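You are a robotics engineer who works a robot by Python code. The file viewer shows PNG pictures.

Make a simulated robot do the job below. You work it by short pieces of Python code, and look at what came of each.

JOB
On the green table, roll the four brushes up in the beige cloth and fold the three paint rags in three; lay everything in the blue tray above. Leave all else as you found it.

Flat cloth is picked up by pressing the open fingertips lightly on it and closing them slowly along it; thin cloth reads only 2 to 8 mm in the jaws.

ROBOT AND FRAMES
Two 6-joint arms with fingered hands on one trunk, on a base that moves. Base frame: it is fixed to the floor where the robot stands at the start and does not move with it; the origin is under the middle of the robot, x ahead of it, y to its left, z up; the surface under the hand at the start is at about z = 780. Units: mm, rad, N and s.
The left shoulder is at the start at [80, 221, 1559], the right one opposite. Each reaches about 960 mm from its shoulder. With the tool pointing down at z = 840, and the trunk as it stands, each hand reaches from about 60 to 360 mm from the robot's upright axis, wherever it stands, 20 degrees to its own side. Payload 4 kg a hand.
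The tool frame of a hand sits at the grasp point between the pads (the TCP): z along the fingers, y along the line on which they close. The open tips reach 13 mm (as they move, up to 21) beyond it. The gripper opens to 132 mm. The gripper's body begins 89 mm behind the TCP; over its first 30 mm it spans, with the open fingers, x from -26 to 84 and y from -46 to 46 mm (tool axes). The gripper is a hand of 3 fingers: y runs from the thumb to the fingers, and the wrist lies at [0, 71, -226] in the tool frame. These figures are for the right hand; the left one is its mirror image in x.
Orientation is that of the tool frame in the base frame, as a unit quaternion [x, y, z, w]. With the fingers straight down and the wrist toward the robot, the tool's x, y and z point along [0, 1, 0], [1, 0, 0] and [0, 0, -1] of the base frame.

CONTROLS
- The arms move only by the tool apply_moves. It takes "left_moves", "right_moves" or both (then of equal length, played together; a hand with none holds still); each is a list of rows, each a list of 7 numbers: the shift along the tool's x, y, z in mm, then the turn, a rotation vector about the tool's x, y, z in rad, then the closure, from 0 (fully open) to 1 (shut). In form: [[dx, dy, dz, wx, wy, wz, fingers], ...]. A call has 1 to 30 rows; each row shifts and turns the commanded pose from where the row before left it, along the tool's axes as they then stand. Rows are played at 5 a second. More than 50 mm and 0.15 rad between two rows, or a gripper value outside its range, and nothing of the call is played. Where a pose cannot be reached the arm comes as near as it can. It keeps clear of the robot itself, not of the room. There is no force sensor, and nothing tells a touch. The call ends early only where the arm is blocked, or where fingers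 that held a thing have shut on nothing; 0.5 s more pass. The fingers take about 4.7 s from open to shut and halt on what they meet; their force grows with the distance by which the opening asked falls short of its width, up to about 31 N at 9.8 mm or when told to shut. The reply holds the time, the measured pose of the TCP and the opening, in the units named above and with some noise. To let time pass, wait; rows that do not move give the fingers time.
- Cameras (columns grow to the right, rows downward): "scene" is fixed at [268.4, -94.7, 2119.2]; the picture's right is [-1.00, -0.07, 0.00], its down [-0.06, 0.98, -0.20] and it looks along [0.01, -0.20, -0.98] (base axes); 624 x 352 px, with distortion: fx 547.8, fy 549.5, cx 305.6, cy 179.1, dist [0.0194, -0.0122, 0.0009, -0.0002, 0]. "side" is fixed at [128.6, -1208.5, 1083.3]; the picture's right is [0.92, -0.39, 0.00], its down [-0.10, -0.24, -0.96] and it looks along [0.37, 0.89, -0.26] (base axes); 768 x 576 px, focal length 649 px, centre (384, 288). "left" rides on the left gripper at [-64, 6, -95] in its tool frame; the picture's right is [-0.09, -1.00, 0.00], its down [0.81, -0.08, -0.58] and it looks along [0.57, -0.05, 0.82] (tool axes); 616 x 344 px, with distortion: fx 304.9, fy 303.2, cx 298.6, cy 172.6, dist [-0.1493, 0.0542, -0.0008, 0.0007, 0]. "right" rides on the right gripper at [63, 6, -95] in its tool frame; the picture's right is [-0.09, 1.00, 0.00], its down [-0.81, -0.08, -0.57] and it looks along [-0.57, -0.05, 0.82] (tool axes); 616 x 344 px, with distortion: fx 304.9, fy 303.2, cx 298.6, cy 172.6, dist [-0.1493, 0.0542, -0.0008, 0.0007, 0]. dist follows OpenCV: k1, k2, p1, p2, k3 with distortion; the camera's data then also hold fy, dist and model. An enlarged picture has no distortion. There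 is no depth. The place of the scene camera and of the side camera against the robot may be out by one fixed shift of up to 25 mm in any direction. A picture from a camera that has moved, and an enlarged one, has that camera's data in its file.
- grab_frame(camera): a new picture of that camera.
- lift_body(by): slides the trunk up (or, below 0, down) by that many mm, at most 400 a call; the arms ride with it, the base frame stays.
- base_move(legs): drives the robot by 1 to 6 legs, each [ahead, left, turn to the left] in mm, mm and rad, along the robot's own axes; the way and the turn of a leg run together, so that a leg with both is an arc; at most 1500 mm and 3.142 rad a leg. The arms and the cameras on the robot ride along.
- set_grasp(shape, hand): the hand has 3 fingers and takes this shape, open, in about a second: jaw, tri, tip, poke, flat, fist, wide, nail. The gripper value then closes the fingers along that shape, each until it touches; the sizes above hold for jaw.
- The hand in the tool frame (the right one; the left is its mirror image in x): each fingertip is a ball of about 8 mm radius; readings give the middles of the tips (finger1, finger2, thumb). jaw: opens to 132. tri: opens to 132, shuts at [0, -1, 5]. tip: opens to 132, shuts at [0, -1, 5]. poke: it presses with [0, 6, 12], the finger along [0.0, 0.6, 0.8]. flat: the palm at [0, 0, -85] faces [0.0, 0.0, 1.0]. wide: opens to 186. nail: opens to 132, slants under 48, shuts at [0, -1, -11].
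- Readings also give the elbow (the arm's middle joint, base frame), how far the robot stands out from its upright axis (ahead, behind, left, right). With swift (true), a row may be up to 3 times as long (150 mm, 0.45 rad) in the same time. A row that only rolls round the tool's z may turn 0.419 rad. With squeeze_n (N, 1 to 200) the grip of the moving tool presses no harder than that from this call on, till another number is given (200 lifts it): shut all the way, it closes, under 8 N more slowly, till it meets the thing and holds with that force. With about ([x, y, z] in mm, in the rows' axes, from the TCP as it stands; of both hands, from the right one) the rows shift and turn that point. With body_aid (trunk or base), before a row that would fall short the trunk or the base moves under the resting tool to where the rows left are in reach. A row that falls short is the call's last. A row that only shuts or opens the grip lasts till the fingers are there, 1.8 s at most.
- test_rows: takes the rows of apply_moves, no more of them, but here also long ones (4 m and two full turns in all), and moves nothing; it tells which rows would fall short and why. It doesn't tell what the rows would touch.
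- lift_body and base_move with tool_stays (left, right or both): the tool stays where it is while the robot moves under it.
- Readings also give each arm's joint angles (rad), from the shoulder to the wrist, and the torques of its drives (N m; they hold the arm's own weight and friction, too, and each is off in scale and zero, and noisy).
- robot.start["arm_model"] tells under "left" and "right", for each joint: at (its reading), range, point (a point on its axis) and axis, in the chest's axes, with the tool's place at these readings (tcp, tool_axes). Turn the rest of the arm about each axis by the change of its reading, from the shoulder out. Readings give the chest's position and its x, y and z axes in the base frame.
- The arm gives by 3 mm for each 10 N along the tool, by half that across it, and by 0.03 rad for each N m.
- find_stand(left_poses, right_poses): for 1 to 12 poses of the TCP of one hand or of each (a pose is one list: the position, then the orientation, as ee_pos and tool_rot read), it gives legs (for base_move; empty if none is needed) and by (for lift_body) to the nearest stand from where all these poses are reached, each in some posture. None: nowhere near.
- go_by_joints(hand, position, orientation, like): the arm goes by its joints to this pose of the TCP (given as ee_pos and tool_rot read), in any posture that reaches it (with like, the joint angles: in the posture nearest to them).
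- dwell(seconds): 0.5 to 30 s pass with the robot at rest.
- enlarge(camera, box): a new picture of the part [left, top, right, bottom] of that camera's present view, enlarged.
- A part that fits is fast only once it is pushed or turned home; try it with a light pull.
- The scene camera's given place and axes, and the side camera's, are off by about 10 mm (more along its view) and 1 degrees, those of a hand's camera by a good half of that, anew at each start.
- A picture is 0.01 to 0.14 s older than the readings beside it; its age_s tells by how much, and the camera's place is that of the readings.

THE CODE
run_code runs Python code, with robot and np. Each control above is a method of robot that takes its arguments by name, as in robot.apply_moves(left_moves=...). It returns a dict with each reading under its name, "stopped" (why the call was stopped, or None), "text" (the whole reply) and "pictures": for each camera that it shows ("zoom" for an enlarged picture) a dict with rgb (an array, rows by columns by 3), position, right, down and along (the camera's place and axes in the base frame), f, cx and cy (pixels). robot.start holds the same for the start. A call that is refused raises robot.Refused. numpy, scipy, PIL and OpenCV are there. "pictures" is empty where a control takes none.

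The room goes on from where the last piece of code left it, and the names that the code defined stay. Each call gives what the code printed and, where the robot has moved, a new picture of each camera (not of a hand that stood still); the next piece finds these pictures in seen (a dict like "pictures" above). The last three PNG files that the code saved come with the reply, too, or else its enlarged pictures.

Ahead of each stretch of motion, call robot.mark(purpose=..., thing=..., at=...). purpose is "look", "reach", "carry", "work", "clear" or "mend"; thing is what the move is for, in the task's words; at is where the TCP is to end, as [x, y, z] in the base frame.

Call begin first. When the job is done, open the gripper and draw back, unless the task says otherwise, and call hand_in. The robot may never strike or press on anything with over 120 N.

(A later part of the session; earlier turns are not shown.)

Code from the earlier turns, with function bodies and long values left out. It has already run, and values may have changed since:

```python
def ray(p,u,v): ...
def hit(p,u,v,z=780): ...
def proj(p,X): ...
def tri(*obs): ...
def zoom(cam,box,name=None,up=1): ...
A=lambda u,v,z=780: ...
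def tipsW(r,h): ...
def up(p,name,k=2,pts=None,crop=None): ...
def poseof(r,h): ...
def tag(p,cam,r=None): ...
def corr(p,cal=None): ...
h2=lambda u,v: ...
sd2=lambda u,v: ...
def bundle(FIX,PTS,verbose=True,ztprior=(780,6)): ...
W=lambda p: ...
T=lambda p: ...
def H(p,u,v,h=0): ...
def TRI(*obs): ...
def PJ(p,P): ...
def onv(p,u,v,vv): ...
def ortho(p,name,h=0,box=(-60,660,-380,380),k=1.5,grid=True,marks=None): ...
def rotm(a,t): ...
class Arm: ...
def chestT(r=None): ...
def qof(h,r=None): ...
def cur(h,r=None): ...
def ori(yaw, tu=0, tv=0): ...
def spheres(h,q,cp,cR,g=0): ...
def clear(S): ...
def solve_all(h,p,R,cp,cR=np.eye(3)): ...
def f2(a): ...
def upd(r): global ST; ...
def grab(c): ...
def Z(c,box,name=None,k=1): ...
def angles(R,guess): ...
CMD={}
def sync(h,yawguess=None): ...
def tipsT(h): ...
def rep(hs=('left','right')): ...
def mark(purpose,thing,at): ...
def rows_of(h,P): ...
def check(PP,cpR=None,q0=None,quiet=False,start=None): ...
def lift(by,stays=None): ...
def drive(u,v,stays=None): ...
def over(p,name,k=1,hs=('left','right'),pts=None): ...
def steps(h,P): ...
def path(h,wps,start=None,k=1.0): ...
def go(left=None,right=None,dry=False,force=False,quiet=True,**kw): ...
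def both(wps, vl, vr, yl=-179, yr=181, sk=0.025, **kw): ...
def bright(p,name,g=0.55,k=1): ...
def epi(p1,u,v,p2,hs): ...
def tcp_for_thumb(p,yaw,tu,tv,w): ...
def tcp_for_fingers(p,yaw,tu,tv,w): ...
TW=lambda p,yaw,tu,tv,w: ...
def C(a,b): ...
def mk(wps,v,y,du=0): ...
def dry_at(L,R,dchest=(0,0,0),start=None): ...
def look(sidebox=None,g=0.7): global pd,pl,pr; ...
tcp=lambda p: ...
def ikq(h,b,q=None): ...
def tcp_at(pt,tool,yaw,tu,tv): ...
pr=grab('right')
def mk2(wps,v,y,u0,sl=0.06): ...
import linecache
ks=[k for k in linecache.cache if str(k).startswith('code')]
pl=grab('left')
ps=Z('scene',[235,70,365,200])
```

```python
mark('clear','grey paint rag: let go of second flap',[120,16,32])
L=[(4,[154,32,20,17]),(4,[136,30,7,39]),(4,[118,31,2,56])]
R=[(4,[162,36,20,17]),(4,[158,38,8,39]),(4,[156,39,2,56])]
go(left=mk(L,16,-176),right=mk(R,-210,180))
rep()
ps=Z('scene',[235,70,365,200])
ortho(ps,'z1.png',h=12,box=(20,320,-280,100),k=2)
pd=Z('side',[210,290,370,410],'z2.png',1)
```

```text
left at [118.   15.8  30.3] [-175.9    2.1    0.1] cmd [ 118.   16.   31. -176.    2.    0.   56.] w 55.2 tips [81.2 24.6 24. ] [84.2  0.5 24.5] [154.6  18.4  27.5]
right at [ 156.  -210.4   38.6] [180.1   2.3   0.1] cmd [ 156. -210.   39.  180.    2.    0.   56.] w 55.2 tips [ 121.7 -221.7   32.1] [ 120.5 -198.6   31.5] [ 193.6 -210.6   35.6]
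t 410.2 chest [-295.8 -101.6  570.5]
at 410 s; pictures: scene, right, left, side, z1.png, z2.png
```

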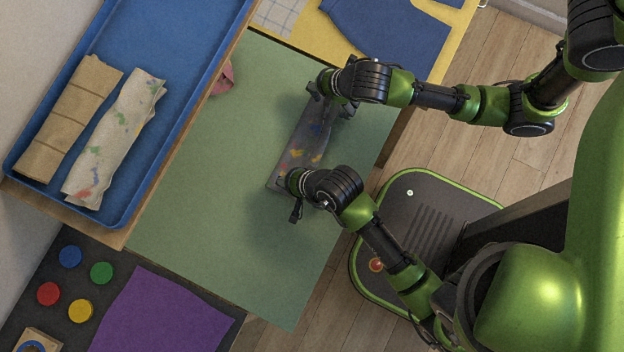

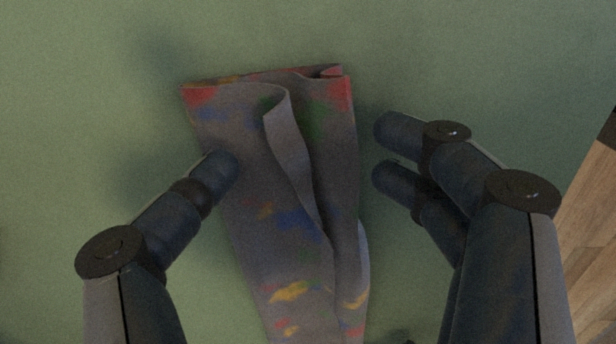

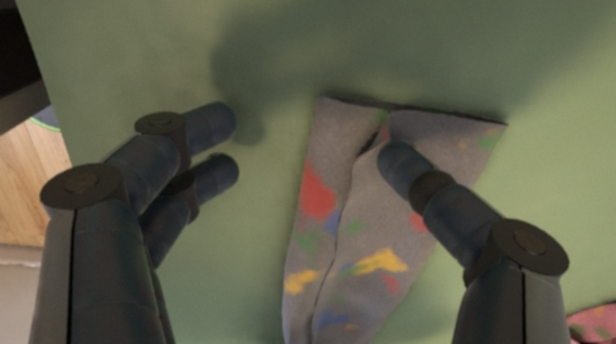

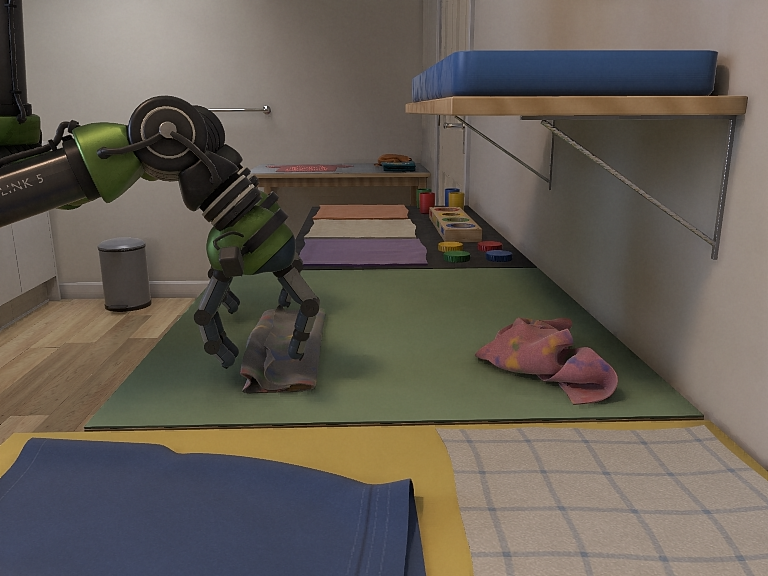

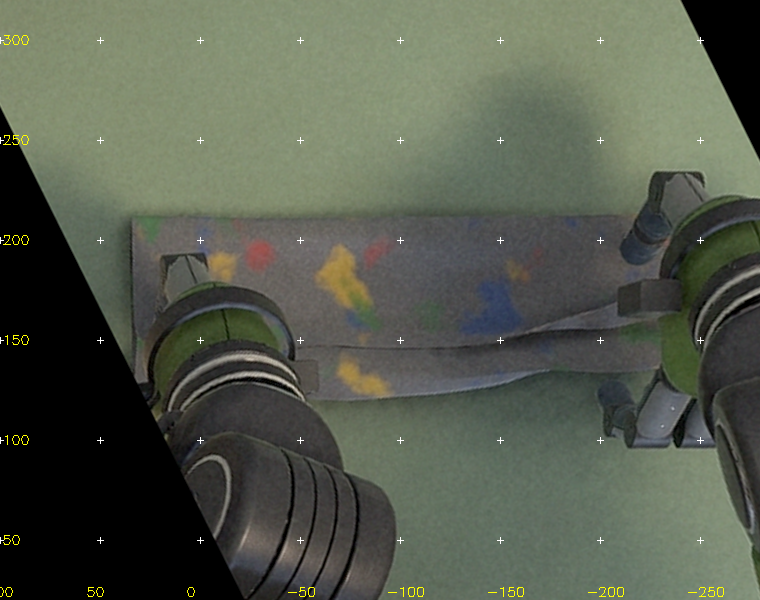

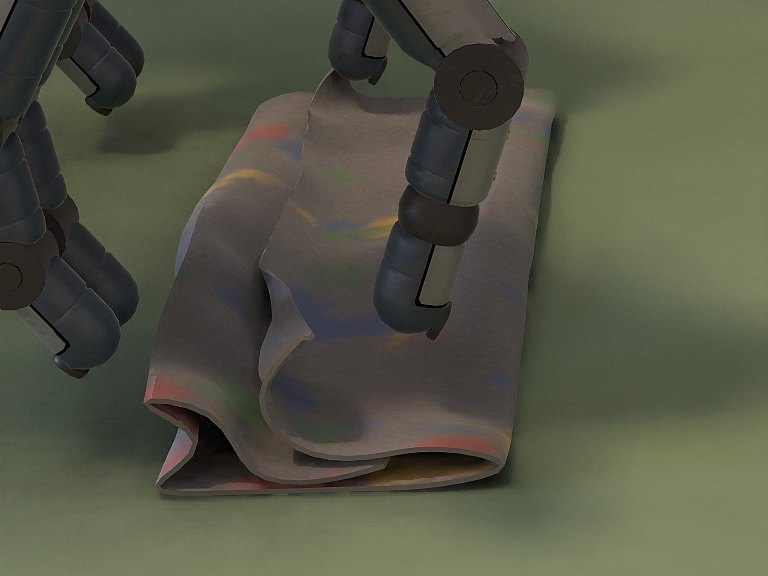

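```python
pt=Z('scene',[0,0,290,240])
ortho(pt,'z1.png',h=308,box=(320,620,-320,320),k=1.6)
pt2=grab('scene')
ortho(pt2,'z2.png',h=340,box=(320,620,-320,320),k=1.6)
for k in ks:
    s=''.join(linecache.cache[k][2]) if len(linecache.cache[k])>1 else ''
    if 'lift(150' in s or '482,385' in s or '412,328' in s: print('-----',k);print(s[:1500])
```

```text
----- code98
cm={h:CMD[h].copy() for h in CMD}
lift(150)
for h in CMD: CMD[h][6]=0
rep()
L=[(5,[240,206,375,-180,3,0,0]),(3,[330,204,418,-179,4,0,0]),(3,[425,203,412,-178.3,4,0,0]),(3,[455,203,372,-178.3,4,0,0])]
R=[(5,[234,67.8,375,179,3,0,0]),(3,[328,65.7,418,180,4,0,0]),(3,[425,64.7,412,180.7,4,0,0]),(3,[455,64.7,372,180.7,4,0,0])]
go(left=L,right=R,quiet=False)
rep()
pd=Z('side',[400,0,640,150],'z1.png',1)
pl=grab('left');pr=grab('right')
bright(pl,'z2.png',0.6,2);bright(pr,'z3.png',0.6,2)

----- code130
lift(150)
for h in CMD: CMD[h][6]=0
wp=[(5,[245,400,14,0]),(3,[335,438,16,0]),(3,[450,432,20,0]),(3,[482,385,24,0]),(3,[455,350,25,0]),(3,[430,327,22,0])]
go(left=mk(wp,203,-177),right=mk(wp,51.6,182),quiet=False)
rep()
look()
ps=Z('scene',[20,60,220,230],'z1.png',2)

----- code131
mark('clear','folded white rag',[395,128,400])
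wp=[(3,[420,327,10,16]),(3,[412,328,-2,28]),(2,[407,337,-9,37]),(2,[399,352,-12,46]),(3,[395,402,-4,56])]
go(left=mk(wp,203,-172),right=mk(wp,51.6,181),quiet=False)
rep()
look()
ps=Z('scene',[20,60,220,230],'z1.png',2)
at 410 s; pictures: z1.png, z2.png
```

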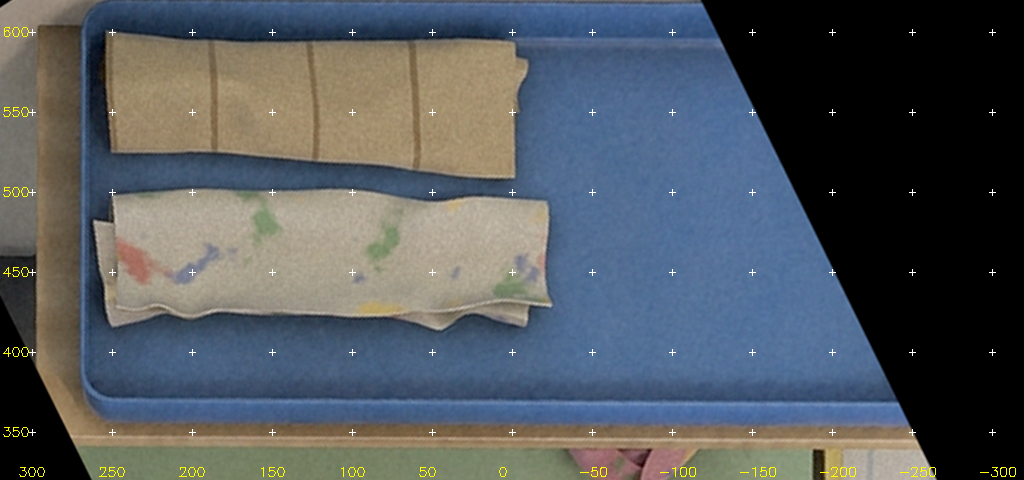

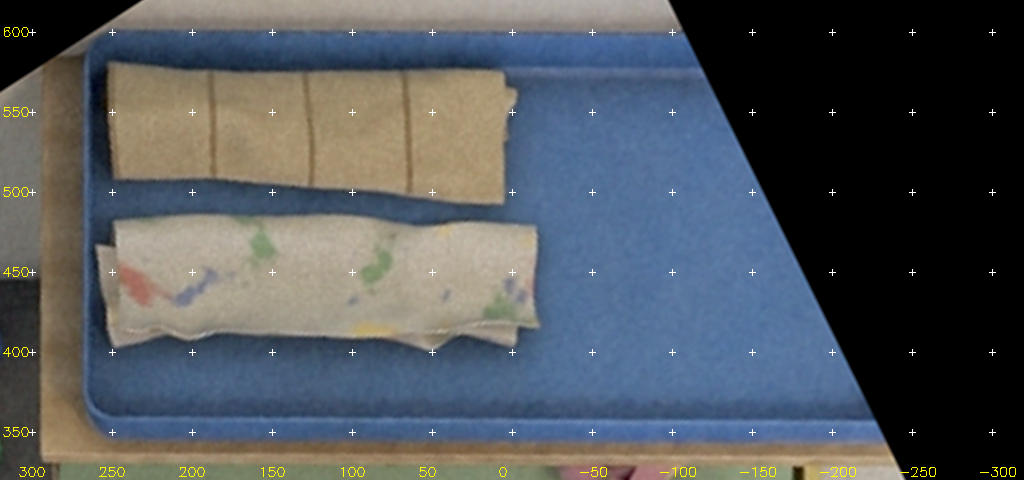

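```python
mark('work','grey paint rag: smooth the flap',[102,-217,37])
L=[(3,[110,21,29,-176,2,0,56]),(3,[102,22,28,-176,2,0,56]),(2,[97,22,31,-176,2,0,56]),(3,[100,12,56,-176,2,0,54]),(4,[135,-25,58,-176,3,0,44])]
R=[(3,[138,-216,29,180,2,0,56]),(3,[117,-217,30,180,2,0,56]),(2,[101,-217,36,180,2,0,56]),(3,[100,-210,60,180,2,0,54]),(4,[142,-180,60,180,3,0,42])]
go(left=L,right=R)
rep()
look([210,290,370,410],0.8)
```

```text
left at [134.7 -25.3  57.6] [-175.9    2.8   -0.1] cmd [ 135.  -25.   58. -176.    3.    0.   44.] w 43.8 tips [104.  -15.1  49.9] [106.2 -39.2  50.8] [166.1 -22.8  55.6]
right at [ 142.1 -179.7   60.2] [180.    2.9  -0.2] cmd [ 142. -180.   60.  180.    3.    0.   42.] w 42.2 tips [ 113.3 -191.6   54.8] [ 113.5 -168.2   54. ] [ 172.  -180.2   57.9]
t 413.7 chest [-295.7 -101.6  570.5]
at 414 s; pictures: scene, right, left, side, z1.png, z2.png, z3.png
```

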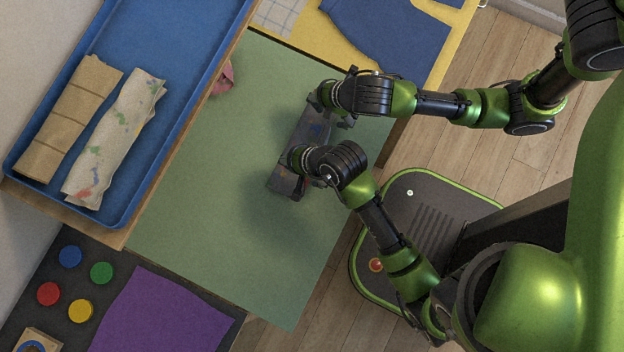

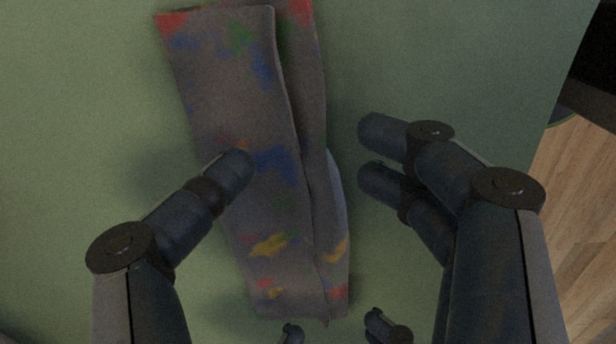

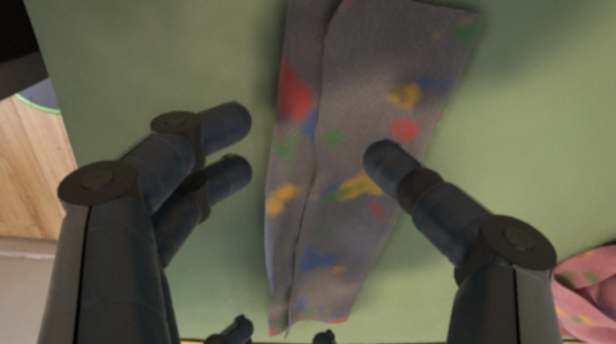

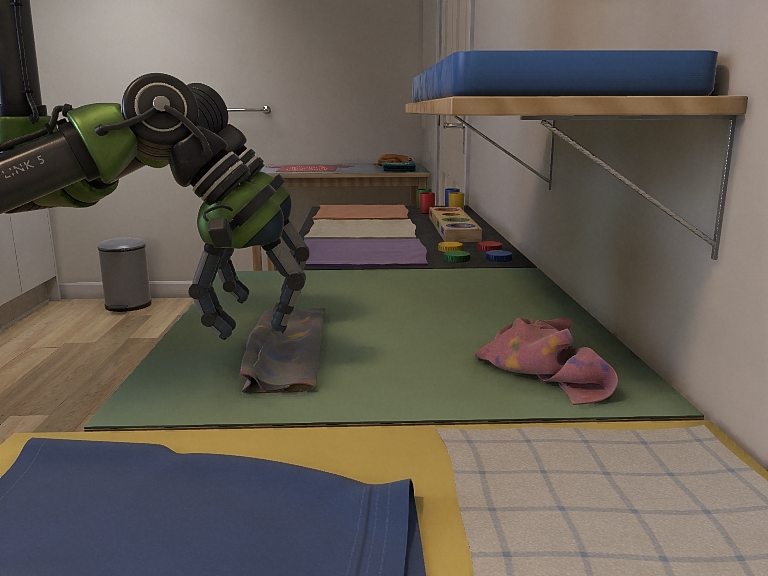

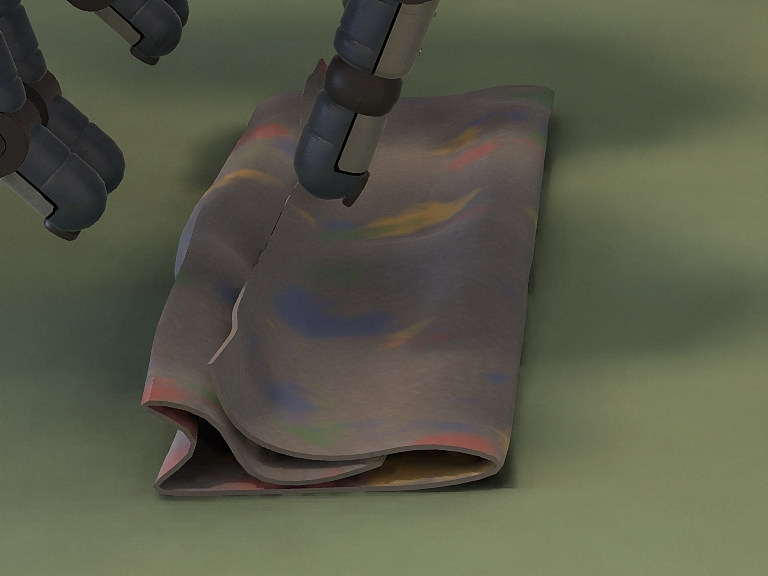

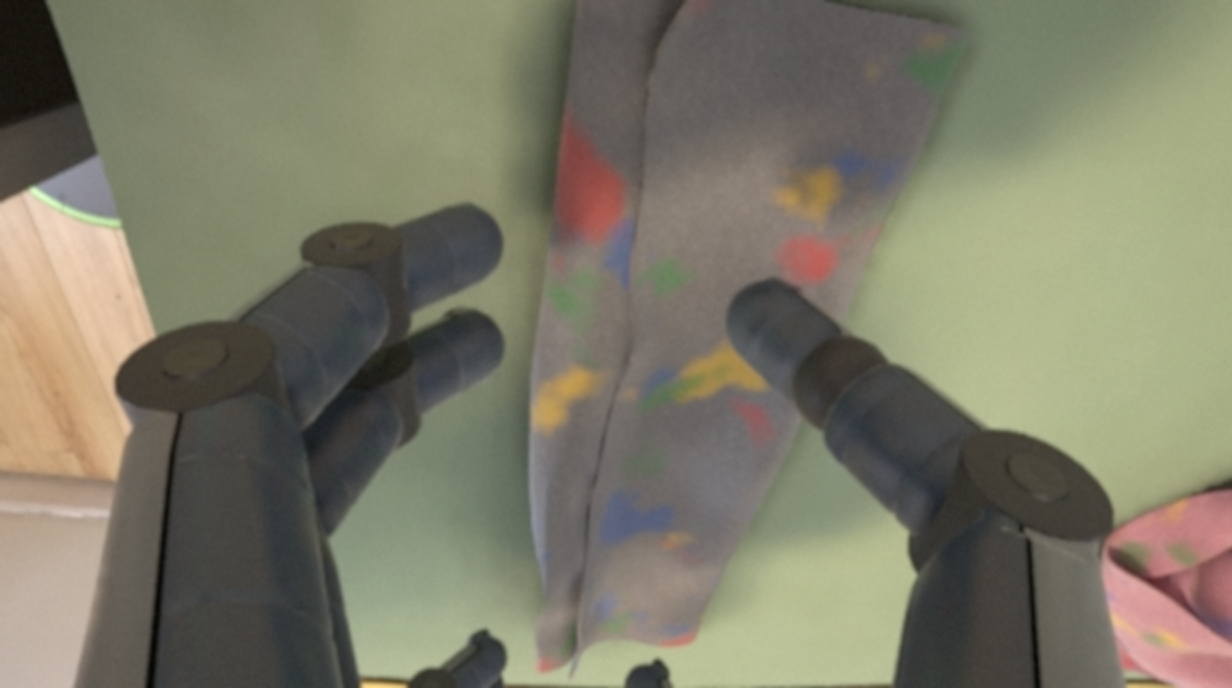

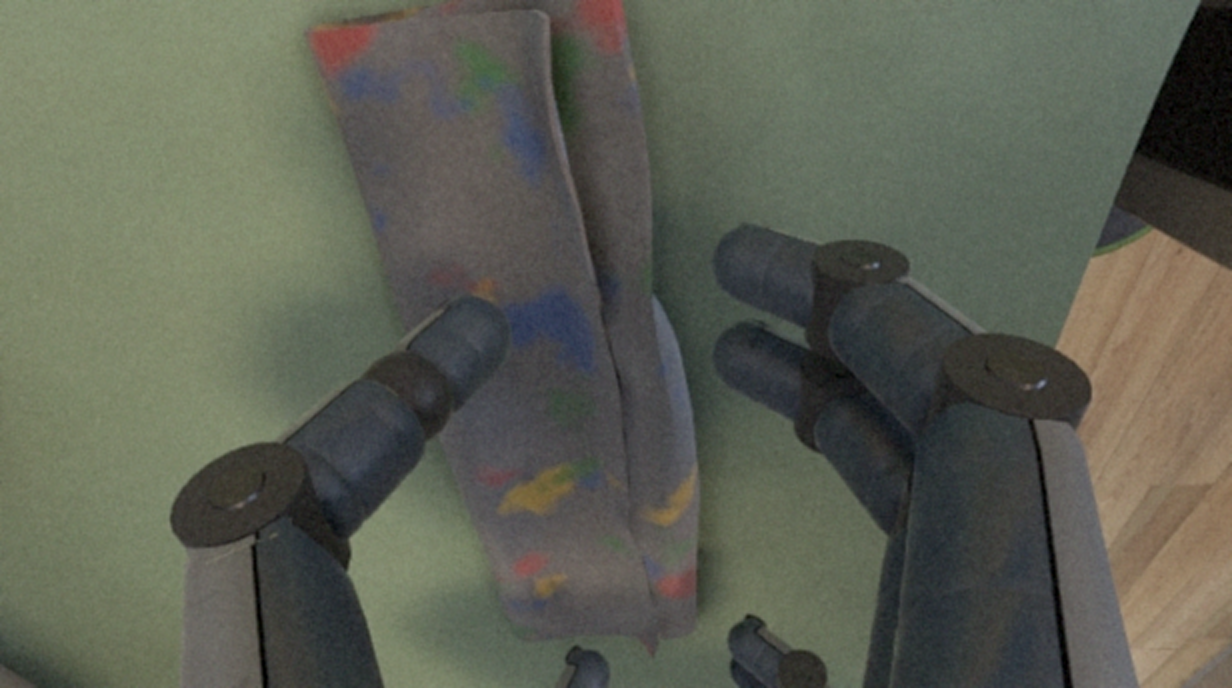

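```python
mark('reach','folded grey rag',[136,-25,13])
L=[(3,[135.5,32,4,34]),(3,[135.5,13.5,4,34]),(11,[135.5,11.5,4,0]),(2,[135.5,11.5,4,0])]
R=[(3,[143,32,4,29]),(3,[143,13.5,4,29]),(11,[143,11.5,4,0]),(2,[143,11.5,4,0])]
go(left=mk(L,-25,-177),right=mk(R,-180,181),squeeze_n=200)
rep()
look([200,290,360,410],0.8)
```

```text
left at [135.7 -25.7  13.3] [-177.     4.1   -0. ] cmd [ 135.5  -25.    11.5 -177.     4.     0.     0. ] w 12.6 tips [126.7 -14.4   9.6] [129.9 -37.9   9. ] [145.4 -25.3  13.1]
right at [ 143.3 -180.    12.9] [180.9   4.2   0.1] cmd [ 143.  -180.    11.5  181.     4.     0.     0. ] w 11.2 tips [ 134.  -191.4    9.7] [ 134.8 -168.8   10. ] [ 151.3 -179.7   12.2]
t 419.3 chest [-296.4 -101.5  570.5]
at 419 s; pictures: scene, right, left, side, z1.png, z2.png, z3.png
```

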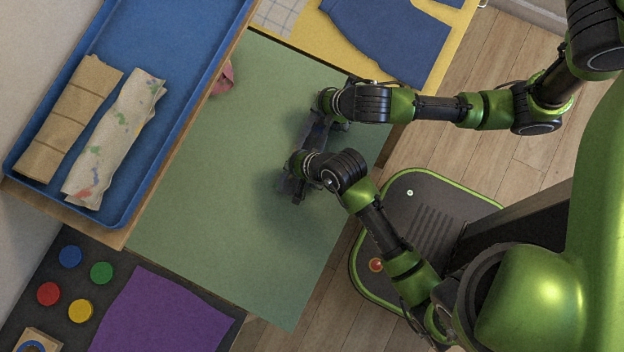

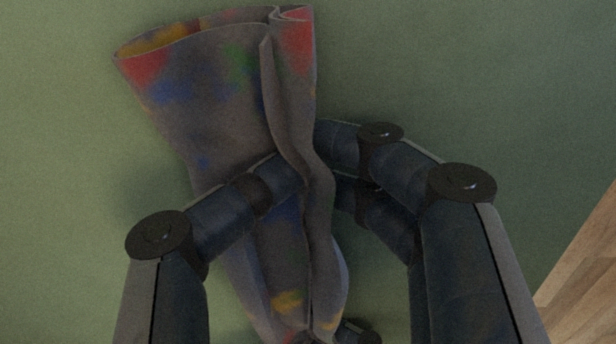

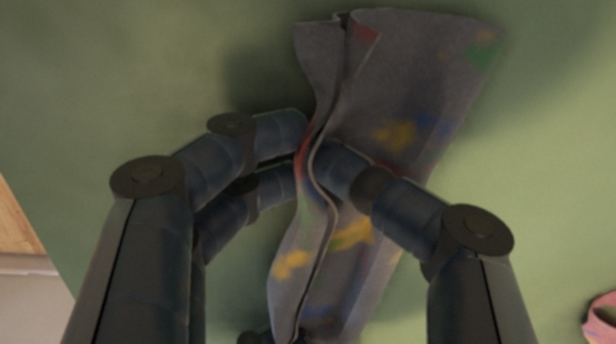

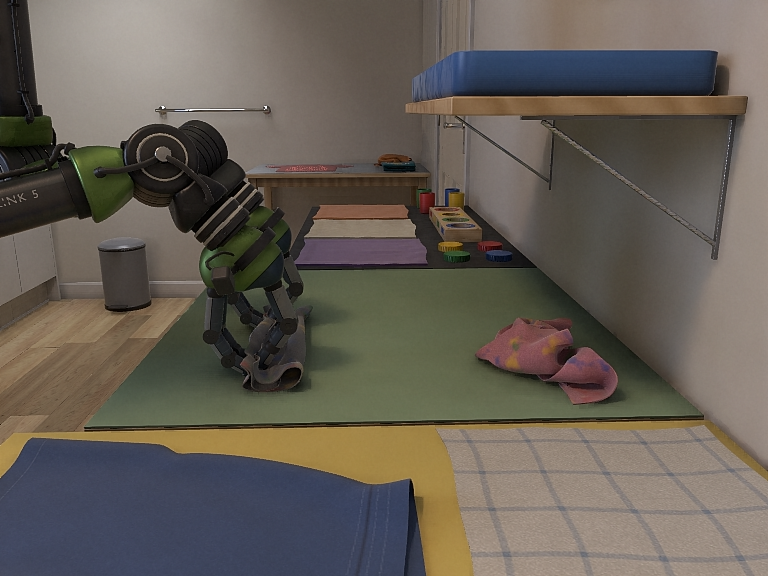

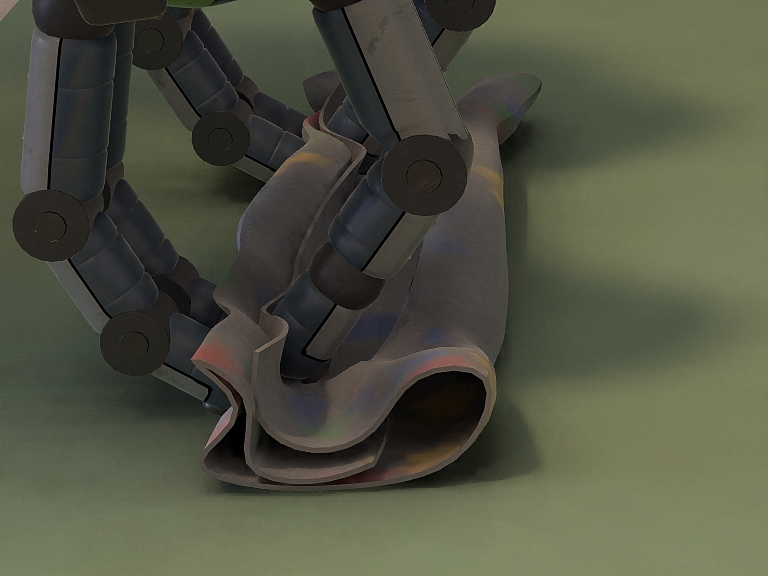

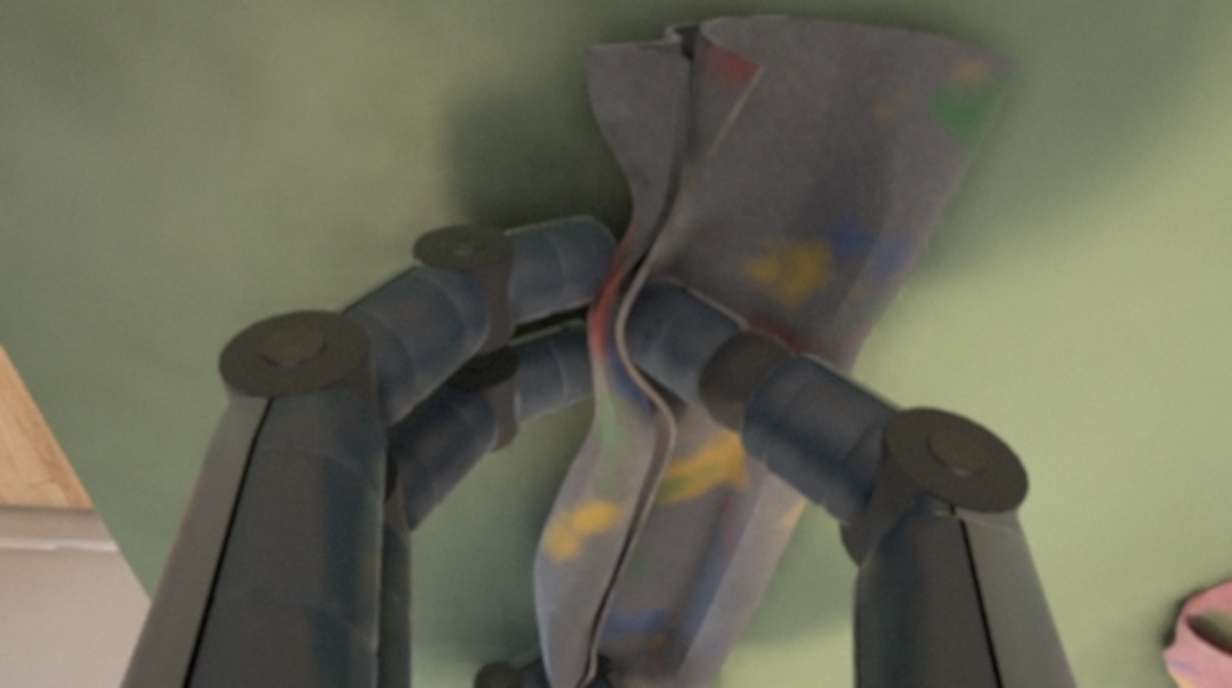

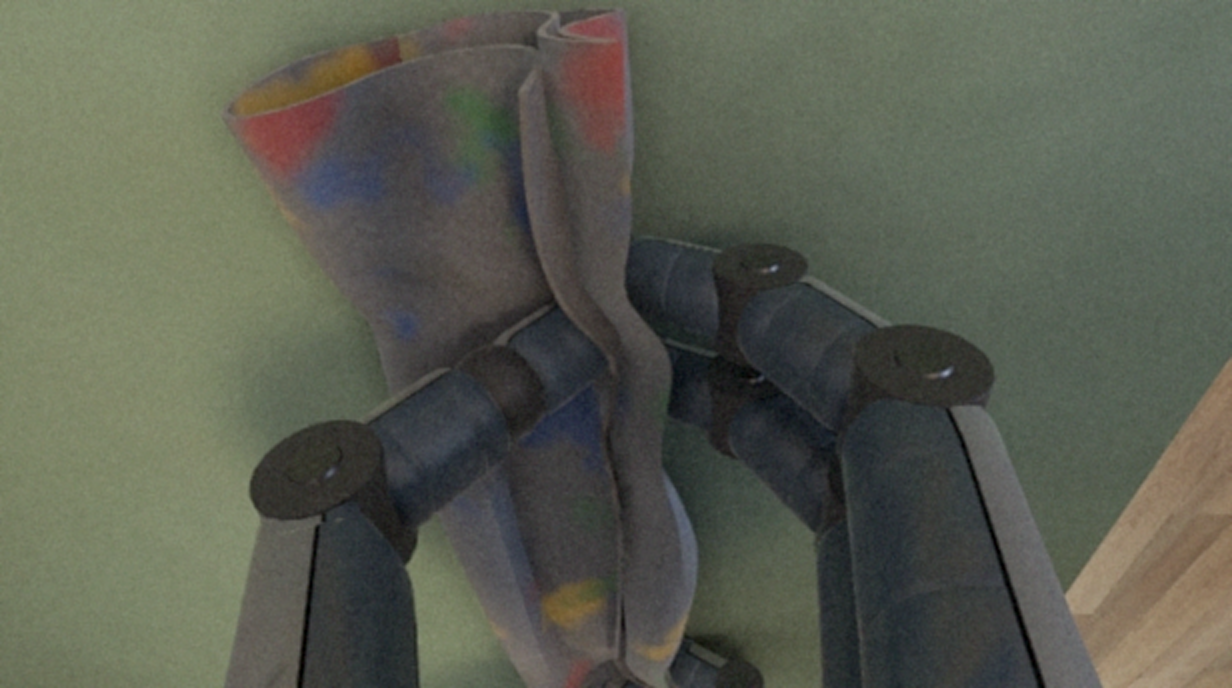

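```python
mark('carry','folded grey rag',[515,-57,327])
go(left=[(7,[150,-25,90,-177,12,0,0])],right=[(7,[153,-181,90,181,12,0,0])])
rep()
look([190,270,370,410],0.8)
```

```text
left at [150.1 -25.8  89.9] [-177.1   11.9   -0. ] cmd [ 150.  -25.   90. -177.   12.    0.    0.] w 12.2 tips [141.7 -14.4  85.1] [144.9 -37.9  84.8] [159.7 -25.4  91. ]
right at [ 153.1 -181.3   90.2] [181.1  11.9   0.1] cmd [ 153. -181.   90.  181.   12.    0.    0.] w 9.8 tips [ 146.6 -194.1   87.1] [ 146.6 -169.4   87. ] [ 158.3 -181.    91.6]
t 421.3 chest [-295.8 -101.6  570.5]
at 421 s; pictures: scene, right, left, side, z1.png, z2.png, z3.png
```

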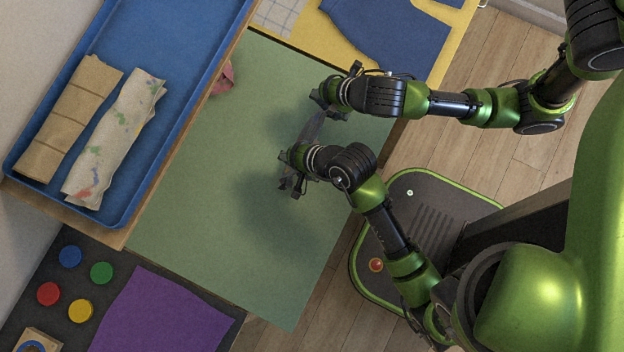

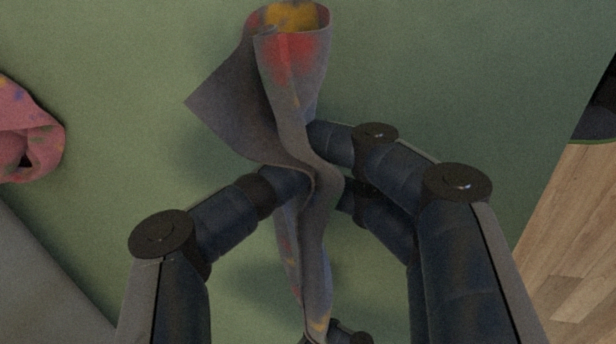

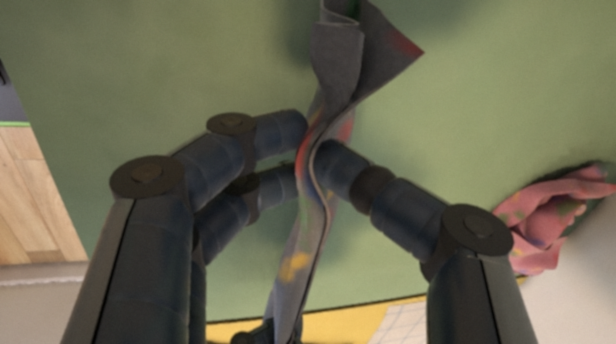

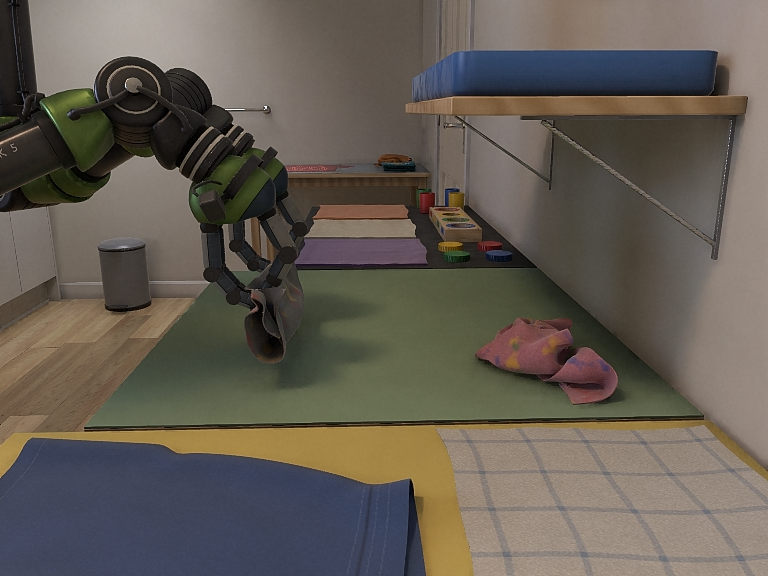

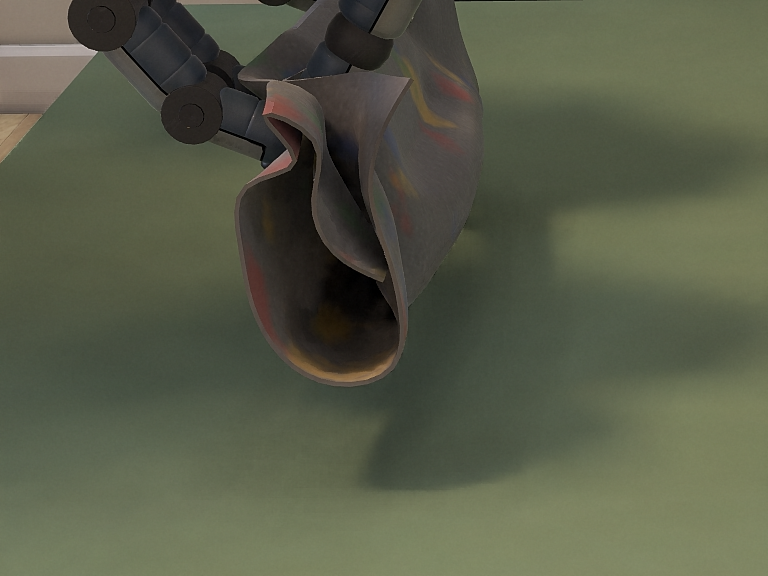

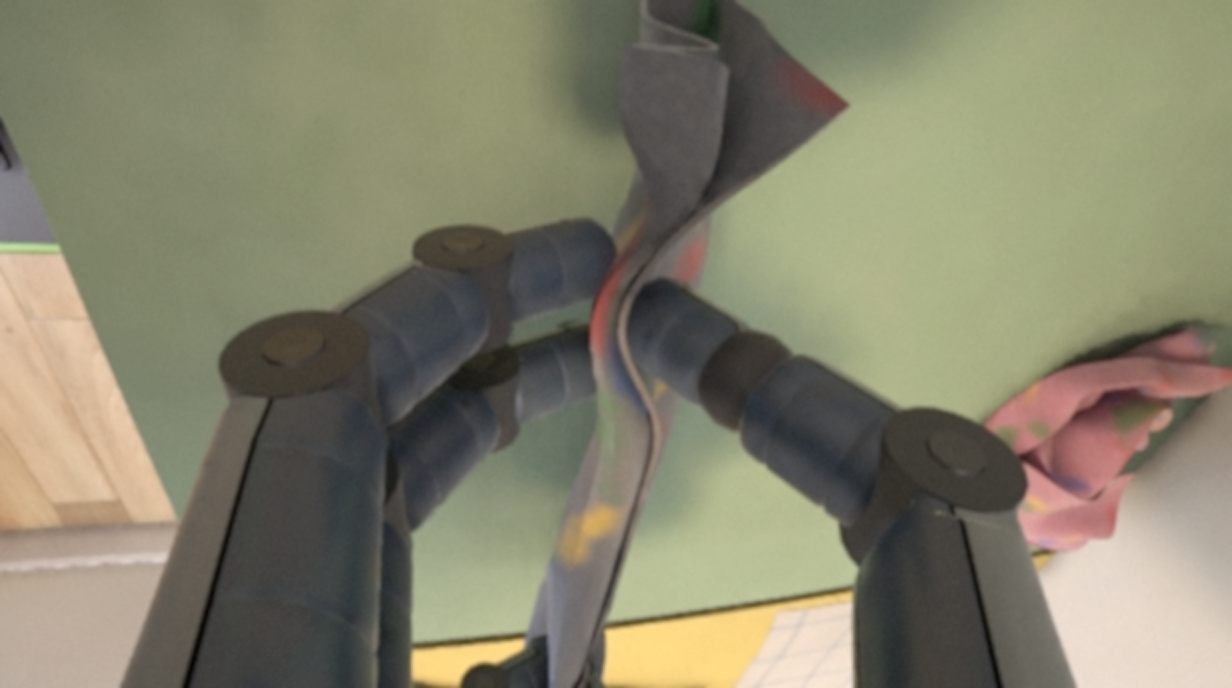

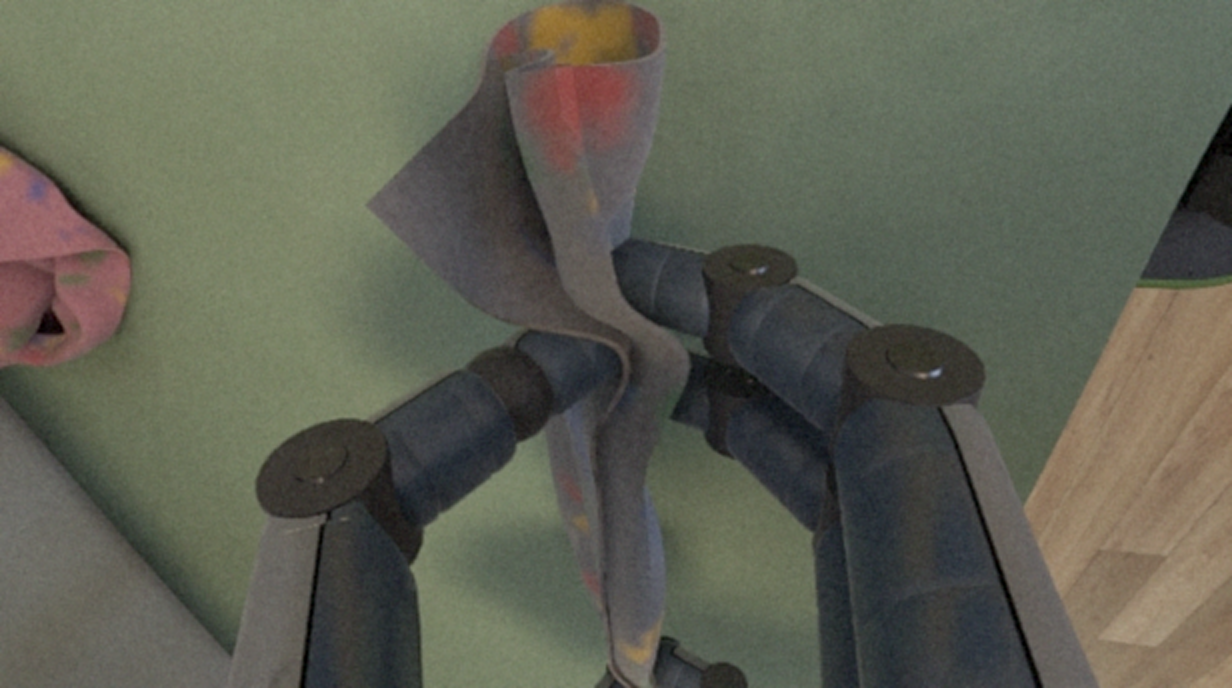

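```python
print(TRI((pr,608/2,63/2),(pd,270,100)))
wp=[(5,[245,400,14,0]),(3,[345,432,18,0]),(3,[470,428,23,0]),(3,[545,405,28,0]),(2,[558,374,29,0]),(3,[535,345,27,0]),(3,[508,327,23,0]),
(3,[498,327,10,16]),(3,[490,328,-2,28]),(2,[485,337,-9,37]),(2,[477,352,-12,46]),(3,[470,402,-4,56])]
dry_at(mk(wp,-51,-177),mk(wp,-207,181),(0,0,150))
```

```text
(array([ 150.1, -236.4,  107.3]), array([3.9, 3.9]))
left n 35 step 50 0.085 unreach [] margin [1.34 0.99 0.33 2.39 0.45 0.16] |q5|min 0.70 dq 0.18 clear 23 knuckle/wall @15 qend [-0.27 0.95 1.01 -0.19 -1.37 -2.84]
right n 35 step 49 0.085 unreach [] margin [1.39 0.97 0.28 2.47 0.47 0.01] |q5|min 0.69 dq 0.16 clear 23 knuckle/wall @15 qend [-0.18 0.91 1.10 -0.09 -1.39 -3.00]
arms 29 wrist/wrist @34
at 421 s; pictures: none, as the robot has not moved
```

```python
lift(150)
for h in CMD: CMD[h][6]=0
go(left=mk(wp[:3],-51,-176),right=mk(wp[:3],-207,179),quiet=False)
rep()
look([400,0,760,150],0.7)
```

```text
left n 12 step 48 0.033 unreach [] margin [1.34 0.98 0.34 2.39 0.45 0.19] |q5|min 1.12 dq 0.16 clear 105 knuckle/wall @11 qend [-0.32 0.66 1.51 -0.36 -1.12 -2.77]
right n 12 step 48 0.033 unreach [] margin [1.39 0.97 0.28 2.47 0.47 0.05] |q5|min 1.12 dq 0.16 clear 105 knuckle/wall @11 qend [-0.21 0.62 1.58 -0.22 -1.12 -2.93]
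arms 25 wrist/wrist @7
left at [468.6 -51.7 431.4] [-176.2   23.    -0.4] cmd [ 470.  -51.  428. -176.   23.    0.    0.] w 12.0 tips [461.  -40.5 424.9] [464.6 -64.  425.5] [477.8 -51.1 434.3]
right at [ 468.8 -208.4  431. ] [178.9  23.1  -0.2] cmd [ 470. -207.  428.  179.   23.    0.    0.] w 9.8 tips [ 462.5 -221.   426.5] [ 463.5 -196.3  426.7] [ 473.6 -208.3  433.4]
t 426.8 chest [-292.6 -101.8  720.3]
at 427 s; pictures: scene, right, left, side, z1.png, z2.png, z3.png
```

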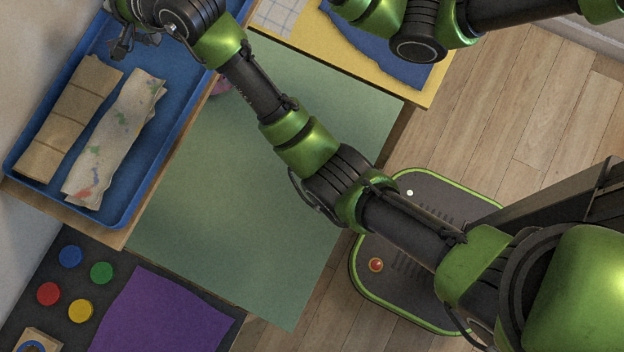

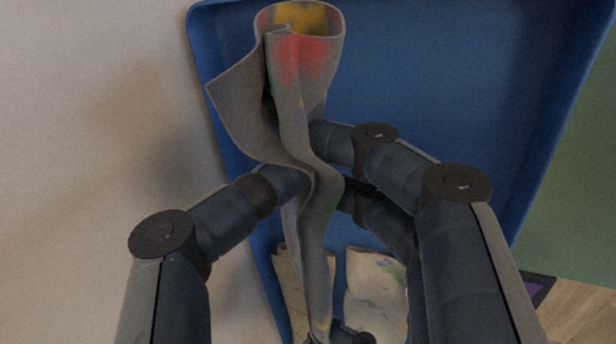

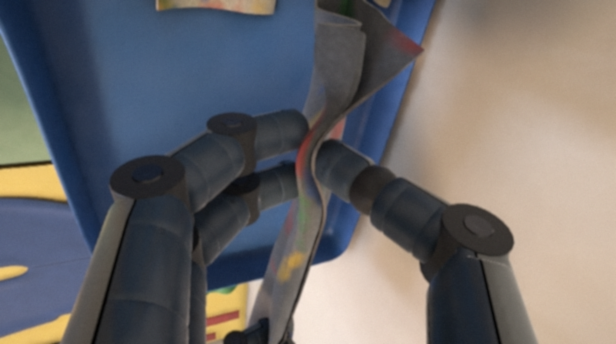

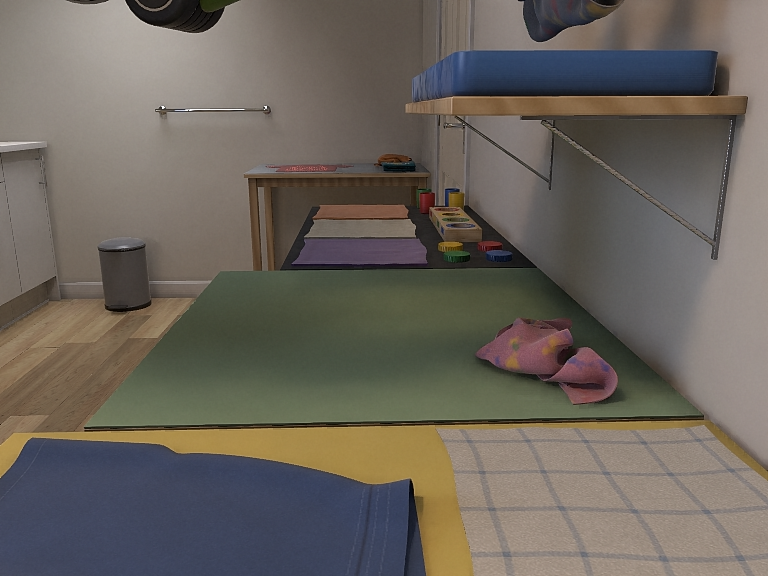

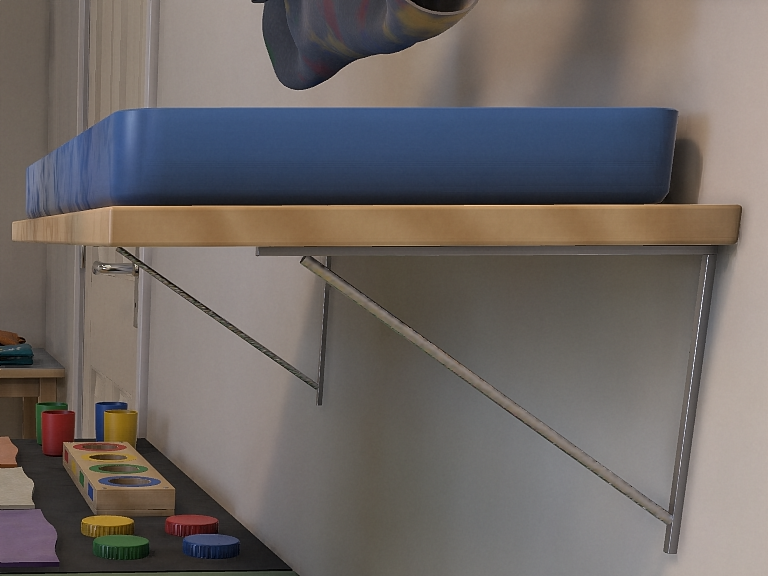

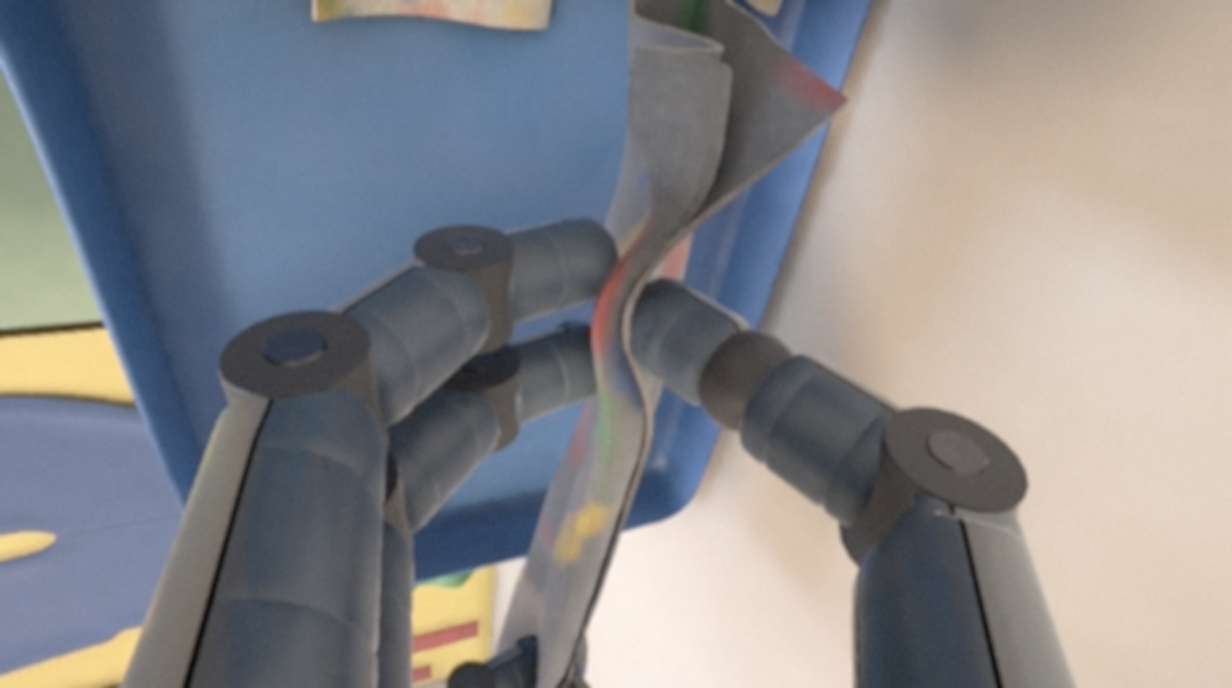

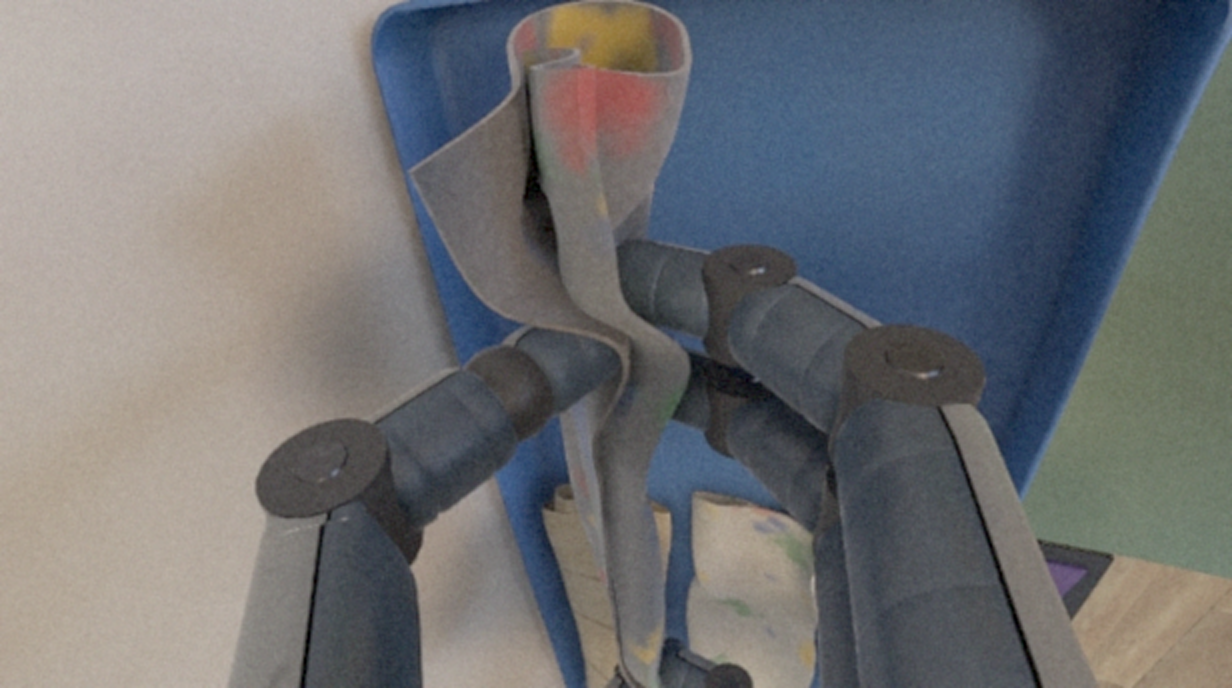

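```python
print('rim R',H(pr,205,1,340),H(pr,187,18,340),'rim L cam',H(pl,235,284,340),H(pl,330,260,340),'floor',H(pl,225,262,304),H(pl,322,238,304))
pd=Z('side',[520,0,660,60],'z1.png',1)
a=ortho(pr,'z2.png',h=304,box=(320,620,-320,60),k=2)
ps=grab('side')
print(onv(ps,612,4,-262),onv(ps,545,40,0))
print(TRI((pr,303,0),(ps,610,6)))
print('roll end',H(pr,281,243,318),H(pr,335,255,312),'white end',H(pr,346,247,312),H(pl,275,13,312))
```

```text
rim R [ 571.8 -269.6  340. ] [ 591.5 -260.3  340. ] rim L cam [ 467.2 -266.7  340. ] [ 579.3 -266.7  340. ] floor [ 465.1 -274.8  304. ] [ 587.4 -269.7  304. ]
[ 492.7 -262.   380.5] [505.1   0.  376. ]
(array([ 487.1, -267. ,  377.3]), array([2.2, 2.2]))
roll end [568.2  -9.2 318. ] [503.7  -3.6 312. ] white end [490.5 -21.8 312. ] [492.1 -17.2 312. ]
at 427 s; pictures: z1.png, z2.png
```

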